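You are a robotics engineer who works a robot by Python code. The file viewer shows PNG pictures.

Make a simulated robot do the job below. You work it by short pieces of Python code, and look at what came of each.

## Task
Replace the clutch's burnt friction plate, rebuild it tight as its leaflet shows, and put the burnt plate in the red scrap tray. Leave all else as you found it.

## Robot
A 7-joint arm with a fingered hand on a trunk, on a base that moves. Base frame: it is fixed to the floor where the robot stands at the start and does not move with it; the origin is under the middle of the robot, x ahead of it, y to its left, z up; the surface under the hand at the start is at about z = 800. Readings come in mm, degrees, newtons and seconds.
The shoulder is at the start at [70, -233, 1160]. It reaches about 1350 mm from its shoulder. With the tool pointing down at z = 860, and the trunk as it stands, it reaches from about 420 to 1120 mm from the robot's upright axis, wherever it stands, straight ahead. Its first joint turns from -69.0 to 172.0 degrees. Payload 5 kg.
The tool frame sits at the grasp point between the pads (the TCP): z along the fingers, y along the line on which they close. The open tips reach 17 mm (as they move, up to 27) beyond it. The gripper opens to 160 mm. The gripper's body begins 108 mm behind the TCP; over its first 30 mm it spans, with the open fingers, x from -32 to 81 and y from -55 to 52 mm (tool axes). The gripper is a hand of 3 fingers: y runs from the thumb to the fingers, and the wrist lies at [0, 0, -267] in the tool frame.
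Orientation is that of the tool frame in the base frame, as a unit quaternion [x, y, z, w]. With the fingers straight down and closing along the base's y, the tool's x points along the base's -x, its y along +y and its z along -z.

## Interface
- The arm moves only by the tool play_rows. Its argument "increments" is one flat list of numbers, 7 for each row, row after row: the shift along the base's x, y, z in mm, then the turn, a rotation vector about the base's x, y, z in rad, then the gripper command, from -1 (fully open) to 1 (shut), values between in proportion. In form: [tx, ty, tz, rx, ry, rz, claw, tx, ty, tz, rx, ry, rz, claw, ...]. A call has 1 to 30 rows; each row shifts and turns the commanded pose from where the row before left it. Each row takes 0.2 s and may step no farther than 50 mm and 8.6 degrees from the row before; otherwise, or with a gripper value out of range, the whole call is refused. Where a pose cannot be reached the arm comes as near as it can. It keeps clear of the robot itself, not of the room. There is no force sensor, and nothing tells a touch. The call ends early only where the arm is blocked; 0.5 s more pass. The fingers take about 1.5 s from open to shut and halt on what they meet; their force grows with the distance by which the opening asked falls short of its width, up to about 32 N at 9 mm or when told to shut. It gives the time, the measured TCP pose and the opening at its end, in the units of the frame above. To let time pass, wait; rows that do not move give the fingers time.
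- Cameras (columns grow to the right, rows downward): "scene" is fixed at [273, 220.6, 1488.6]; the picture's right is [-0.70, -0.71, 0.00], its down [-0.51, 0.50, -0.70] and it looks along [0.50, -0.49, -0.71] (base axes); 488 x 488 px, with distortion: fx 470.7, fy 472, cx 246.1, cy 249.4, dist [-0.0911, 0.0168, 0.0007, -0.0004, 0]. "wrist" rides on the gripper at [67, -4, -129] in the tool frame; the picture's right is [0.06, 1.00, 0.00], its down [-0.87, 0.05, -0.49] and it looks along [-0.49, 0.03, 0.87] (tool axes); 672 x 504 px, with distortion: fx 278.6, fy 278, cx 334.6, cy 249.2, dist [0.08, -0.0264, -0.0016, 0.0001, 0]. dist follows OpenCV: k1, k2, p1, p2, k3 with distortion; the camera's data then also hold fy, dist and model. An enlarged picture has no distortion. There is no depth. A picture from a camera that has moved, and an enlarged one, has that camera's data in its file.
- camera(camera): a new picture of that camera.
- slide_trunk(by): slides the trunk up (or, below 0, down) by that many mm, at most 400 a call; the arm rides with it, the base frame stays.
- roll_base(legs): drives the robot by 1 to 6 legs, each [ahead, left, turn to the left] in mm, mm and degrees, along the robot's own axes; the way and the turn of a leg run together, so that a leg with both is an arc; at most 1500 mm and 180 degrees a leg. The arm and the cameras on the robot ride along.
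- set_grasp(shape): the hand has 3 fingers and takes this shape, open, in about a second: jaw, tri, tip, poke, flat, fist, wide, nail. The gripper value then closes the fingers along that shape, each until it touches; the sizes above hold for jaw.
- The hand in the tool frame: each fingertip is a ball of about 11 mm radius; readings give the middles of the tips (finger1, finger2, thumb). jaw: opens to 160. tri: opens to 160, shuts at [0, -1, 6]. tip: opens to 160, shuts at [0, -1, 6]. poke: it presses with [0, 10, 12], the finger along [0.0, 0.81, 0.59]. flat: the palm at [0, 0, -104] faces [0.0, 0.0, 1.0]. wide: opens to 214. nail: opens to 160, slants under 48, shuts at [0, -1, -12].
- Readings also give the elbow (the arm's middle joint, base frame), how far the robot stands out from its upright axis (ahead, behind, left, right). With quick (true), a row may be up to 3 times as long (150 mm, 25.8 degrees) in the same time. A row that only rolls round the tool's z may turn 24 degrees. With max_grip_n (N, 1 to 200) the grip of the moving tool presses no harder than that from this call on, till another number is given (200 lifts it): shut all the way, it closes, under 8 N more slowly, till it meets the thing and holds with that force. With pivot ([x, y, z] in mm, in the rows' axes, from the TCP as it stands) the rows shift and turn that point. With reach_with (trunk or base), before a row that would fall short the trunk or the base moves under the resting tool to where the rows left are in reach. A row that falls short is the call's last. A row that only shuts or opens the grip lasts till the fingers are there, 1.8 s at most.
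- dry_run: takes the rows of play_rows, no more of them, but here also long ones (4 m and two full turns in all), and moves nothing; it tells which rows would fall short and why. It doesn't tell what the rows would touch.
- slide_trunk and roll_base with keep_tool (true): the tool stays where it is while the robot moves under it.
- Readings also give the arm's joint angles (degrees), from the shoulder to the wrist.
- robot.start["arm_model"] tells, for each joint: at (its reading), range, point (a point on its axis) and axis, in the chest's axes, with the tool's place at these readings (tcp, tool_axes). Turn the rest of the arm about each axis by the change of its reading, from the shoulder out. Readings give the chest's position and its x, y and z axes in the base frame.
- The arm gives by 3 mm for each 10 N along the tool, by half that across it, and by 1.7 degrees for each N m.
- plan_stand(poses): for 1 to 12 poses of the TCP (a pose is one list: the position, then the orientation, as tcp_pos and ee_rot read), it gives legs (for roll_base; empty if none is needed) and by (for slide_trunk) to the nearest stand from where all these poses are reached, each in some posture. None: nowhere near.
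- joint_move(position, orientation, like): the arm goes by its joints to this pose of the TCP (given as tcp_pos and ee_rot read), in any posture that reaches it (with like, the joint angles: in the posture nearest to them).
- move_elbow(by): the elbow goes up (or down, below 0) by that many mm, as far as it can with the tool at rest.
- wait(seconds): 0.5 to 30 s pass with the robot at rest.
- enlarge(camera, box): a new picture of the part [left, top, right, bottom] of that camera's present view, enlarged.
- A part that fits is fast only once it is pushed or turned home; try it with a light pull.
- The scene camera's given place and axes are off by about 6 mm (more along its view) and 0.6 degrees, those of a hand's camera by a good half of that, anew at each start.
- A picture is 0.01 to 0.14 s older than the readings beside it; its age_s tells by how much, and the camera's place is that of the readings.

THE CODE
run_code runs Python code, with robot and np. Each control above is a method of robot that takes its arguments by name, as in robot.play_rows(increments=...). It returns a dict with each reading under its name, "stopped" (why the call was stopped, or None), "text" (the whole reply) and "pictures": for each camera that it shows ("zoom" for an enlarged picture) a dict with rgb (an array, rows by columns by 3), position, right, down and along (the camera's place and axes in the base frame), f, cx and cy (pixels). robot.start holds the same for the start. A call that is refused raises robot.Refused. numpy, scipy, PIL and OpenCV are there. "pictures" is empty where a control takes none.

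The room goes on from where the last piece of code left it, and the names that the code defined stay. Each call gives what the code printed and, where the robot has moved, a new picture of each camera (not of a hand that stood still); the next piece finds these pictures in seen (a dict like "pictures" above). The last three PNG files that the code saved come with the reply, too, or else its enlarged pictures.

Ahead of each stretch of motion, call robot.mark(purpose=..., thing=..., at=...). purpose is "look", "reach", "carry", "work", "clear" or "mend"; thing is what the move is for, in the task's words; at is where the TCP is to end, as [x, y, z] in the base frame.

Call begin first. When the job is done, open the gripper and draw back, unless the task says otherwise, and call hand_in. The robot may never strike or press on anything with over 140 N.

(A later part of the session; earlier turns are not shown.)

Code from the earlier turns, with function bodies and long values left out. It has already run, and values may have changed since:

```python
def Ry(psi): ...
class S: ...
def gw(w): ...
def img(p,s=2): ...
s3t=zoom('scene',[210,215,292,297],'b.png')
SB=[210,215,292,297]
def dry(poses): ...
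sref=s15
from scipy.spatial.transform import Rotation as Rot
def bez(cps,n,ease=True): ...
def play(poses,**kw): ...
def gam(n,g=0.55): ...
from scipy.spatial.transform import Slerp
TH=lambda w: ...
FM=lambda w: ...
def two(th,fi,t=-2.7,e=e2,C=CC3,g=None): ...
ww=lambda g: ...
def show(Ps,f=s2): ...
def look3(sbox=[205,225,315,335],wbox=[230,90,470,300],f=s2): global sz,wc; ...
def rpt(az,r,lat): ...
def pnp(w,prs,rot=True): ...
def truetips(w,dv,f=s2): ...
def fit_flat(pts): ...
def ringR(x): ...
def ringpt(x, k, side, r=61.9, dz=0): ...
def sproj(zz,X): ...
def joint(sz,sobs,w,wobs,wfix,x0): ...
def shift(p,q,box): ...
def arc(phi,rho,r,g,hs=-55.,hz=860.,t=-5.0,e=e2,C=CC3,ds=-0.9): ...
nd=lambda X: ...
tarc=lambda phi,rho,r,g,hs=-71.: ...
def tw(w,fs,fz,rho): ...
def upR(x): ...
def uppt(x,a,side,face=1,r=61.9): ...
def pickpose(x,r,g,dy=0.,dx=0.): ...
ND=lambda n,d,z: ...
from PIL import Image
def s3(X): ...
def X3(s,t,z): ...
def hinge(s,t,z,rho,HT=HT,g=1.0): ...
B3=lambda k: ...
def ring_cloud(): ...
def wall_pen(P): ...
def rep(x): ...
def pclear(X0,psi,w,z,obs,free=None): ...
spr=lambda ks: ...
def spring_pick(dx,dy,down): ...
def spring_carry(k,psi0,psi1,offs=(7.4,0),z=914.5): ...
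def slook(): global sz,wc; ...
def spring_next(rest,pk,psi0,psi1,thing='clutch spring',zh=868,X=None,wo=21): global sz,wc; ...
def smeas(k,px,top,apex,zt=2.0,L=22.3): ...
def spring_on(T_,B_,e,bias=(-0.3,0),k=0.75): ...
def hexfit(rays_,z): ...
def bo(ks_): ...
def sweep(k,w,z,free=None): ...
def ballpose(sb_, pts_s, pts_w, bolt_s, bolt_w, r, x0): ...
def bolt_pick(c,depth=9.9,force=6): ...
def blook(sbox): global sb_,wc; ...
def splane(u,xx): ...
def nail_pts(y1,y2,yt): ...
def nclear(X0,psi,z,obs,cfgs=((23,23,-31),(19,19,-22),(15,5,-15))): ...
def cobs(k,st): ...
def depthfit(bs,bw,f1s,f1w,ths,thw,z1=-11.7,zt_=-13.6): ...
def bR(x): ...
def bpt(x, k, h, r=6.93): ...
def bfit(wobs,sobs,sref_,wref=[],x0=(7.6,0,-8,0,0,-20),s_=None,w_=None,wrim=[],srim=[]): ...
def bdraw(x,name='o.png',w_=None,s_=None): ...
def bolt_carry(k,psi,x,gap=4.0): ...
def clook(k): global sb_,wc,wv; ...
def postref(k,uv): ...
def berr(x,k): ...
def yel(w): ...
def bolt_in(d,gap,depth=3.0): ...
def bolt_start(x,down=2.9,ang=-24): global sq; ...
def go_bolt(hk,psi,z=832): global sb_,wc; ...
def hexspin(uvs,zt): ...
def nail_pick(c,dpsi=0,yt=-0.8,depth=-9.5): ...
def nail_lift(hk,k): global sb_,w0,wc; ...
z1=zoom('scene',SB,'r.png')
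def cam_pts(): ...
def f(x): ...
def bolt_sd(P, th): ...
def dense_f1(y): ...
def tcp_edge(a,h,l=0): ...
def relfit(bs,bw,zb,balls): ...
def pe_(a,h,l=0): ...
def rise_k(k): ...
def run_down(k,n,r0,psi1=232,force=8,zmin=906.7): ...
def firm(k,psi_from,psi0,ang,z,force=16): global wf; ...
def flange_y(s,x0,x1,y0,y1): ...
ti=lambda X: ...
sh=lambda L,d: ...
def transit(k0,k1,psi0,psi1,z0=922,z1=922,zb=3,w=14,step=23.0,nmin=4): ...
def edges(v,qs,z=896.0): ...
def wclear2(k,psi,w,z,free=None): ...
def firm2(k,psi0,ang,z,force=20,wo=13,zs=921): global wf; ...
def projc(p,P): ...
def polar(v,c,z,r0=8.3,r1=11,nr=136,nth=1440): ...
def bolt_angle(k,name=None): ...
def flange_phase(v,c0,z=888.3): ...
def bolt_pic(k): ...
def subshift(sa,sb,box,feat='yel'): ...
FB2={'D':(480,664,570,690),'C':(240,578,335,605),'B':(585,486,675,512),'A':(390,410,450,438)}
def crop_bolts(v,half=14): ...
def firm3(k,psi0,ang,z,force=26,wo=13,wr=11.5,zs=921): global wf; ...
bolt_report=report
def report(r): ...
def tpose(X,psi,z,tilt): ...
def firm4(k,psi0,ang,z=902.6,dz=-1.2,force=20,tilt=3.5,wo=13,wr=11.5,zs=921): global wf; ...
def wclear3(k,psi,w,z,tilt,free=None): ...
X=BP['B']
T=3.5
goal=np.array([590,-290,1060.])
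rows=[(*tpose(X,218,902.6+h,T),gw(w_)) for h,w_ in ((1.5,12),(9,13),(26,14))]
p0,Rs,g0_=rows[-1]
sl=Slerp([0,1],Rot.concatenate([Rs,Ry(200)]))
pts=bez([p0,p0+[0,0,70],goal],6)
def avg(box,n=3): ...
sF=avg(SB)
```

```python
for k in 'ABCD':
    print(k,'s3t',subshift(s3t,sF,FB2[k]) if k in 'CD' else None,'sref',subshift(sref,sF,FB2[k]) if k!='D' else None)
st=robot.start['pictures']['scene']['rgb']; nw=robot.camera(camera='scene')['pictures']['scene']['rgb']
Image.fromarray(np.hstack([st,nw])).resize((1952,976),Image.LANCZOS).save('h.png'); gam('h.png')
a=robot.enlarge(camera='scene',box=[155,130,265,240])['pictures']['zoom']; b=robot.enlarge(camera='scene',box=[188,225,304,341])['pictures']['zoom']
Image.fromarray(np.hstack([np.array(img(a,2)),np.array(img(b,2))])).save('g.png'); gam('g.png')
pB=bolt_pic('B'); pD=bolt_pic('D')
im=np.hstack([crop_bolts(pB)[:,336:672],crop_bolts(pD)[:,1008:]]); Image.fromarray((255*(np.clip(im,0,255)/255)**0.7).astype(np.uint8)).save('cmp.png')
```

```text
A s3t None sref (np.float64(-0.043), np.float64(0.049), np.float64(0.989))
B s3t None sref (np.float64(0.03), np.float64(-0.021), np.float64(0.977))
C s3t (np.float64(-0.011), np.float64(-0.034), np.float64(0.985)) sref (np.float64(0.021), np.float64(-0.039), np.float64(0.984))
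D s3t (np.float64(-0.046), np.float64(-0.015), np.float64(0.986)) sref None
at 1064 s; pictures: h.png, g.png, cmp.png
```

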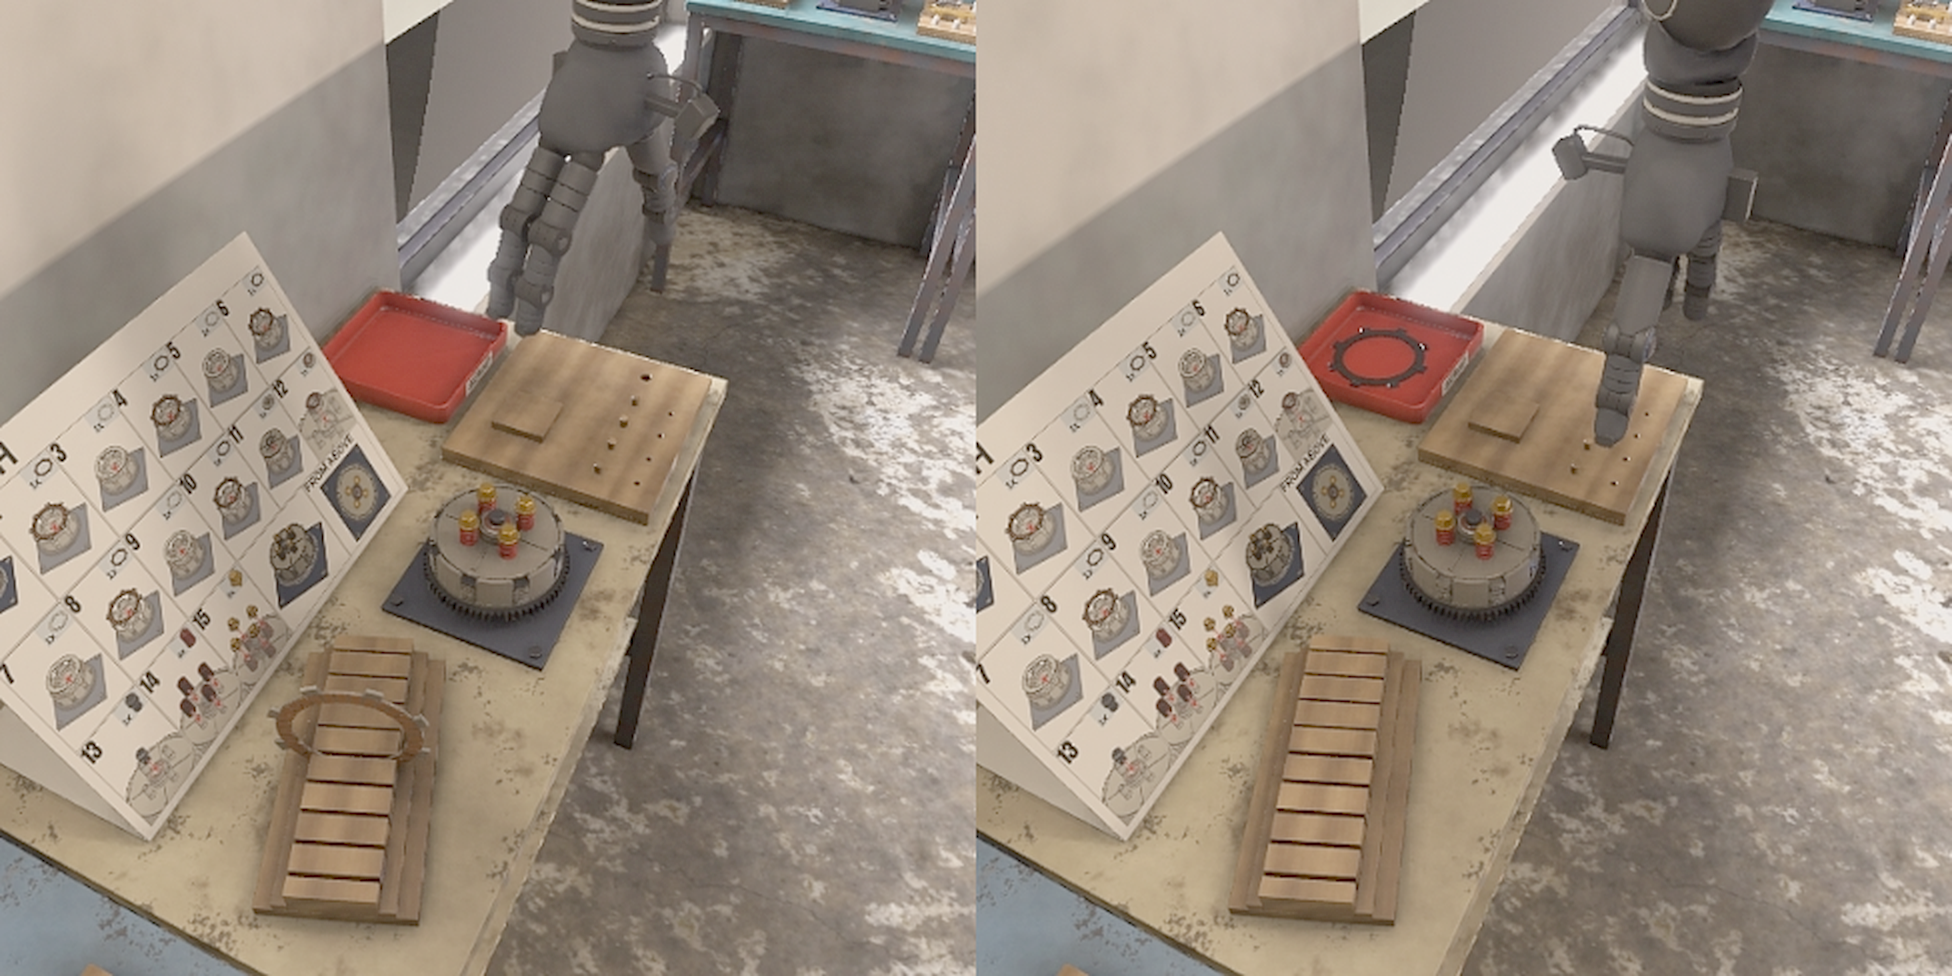

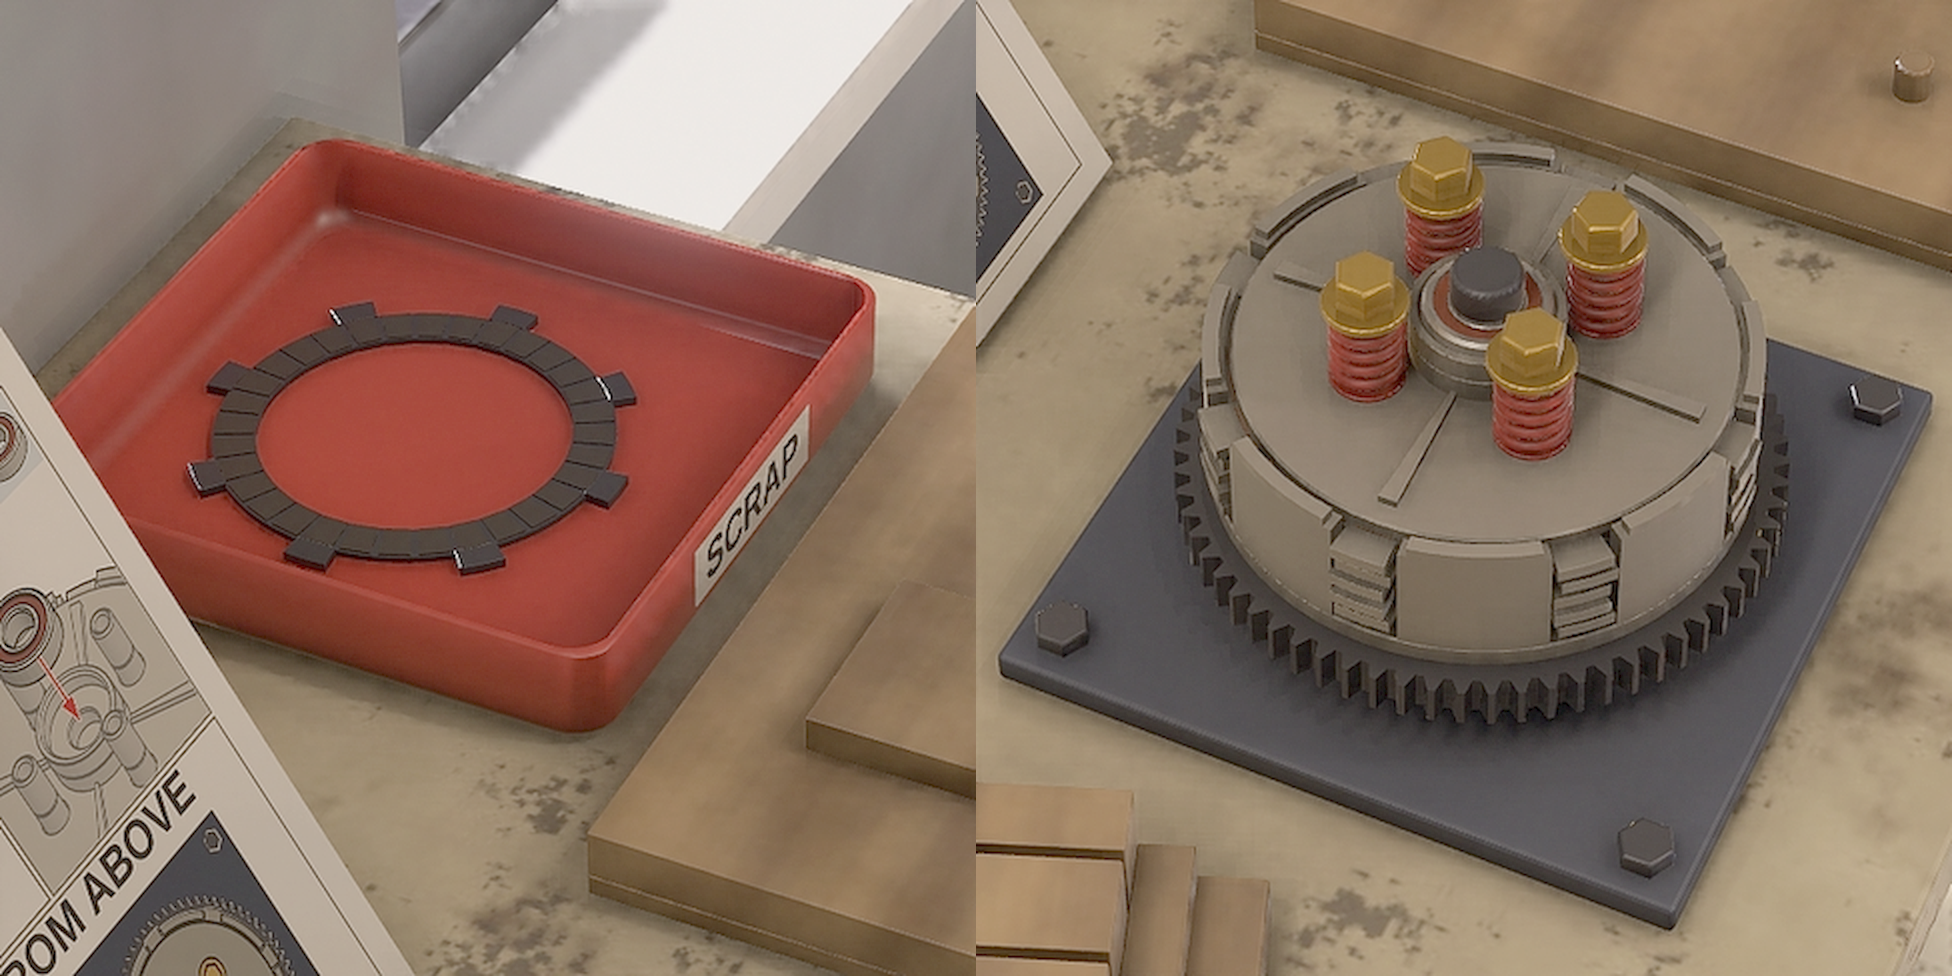

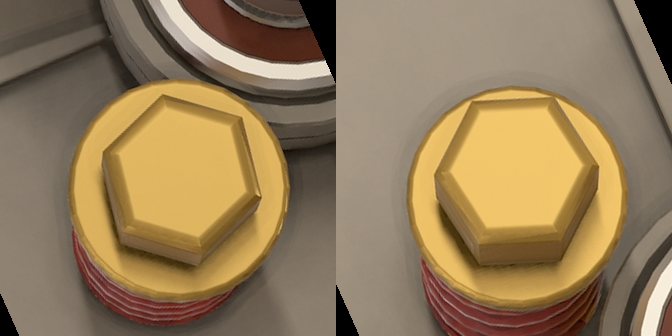

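Request:
hand_in()

```text
Handed in.
```

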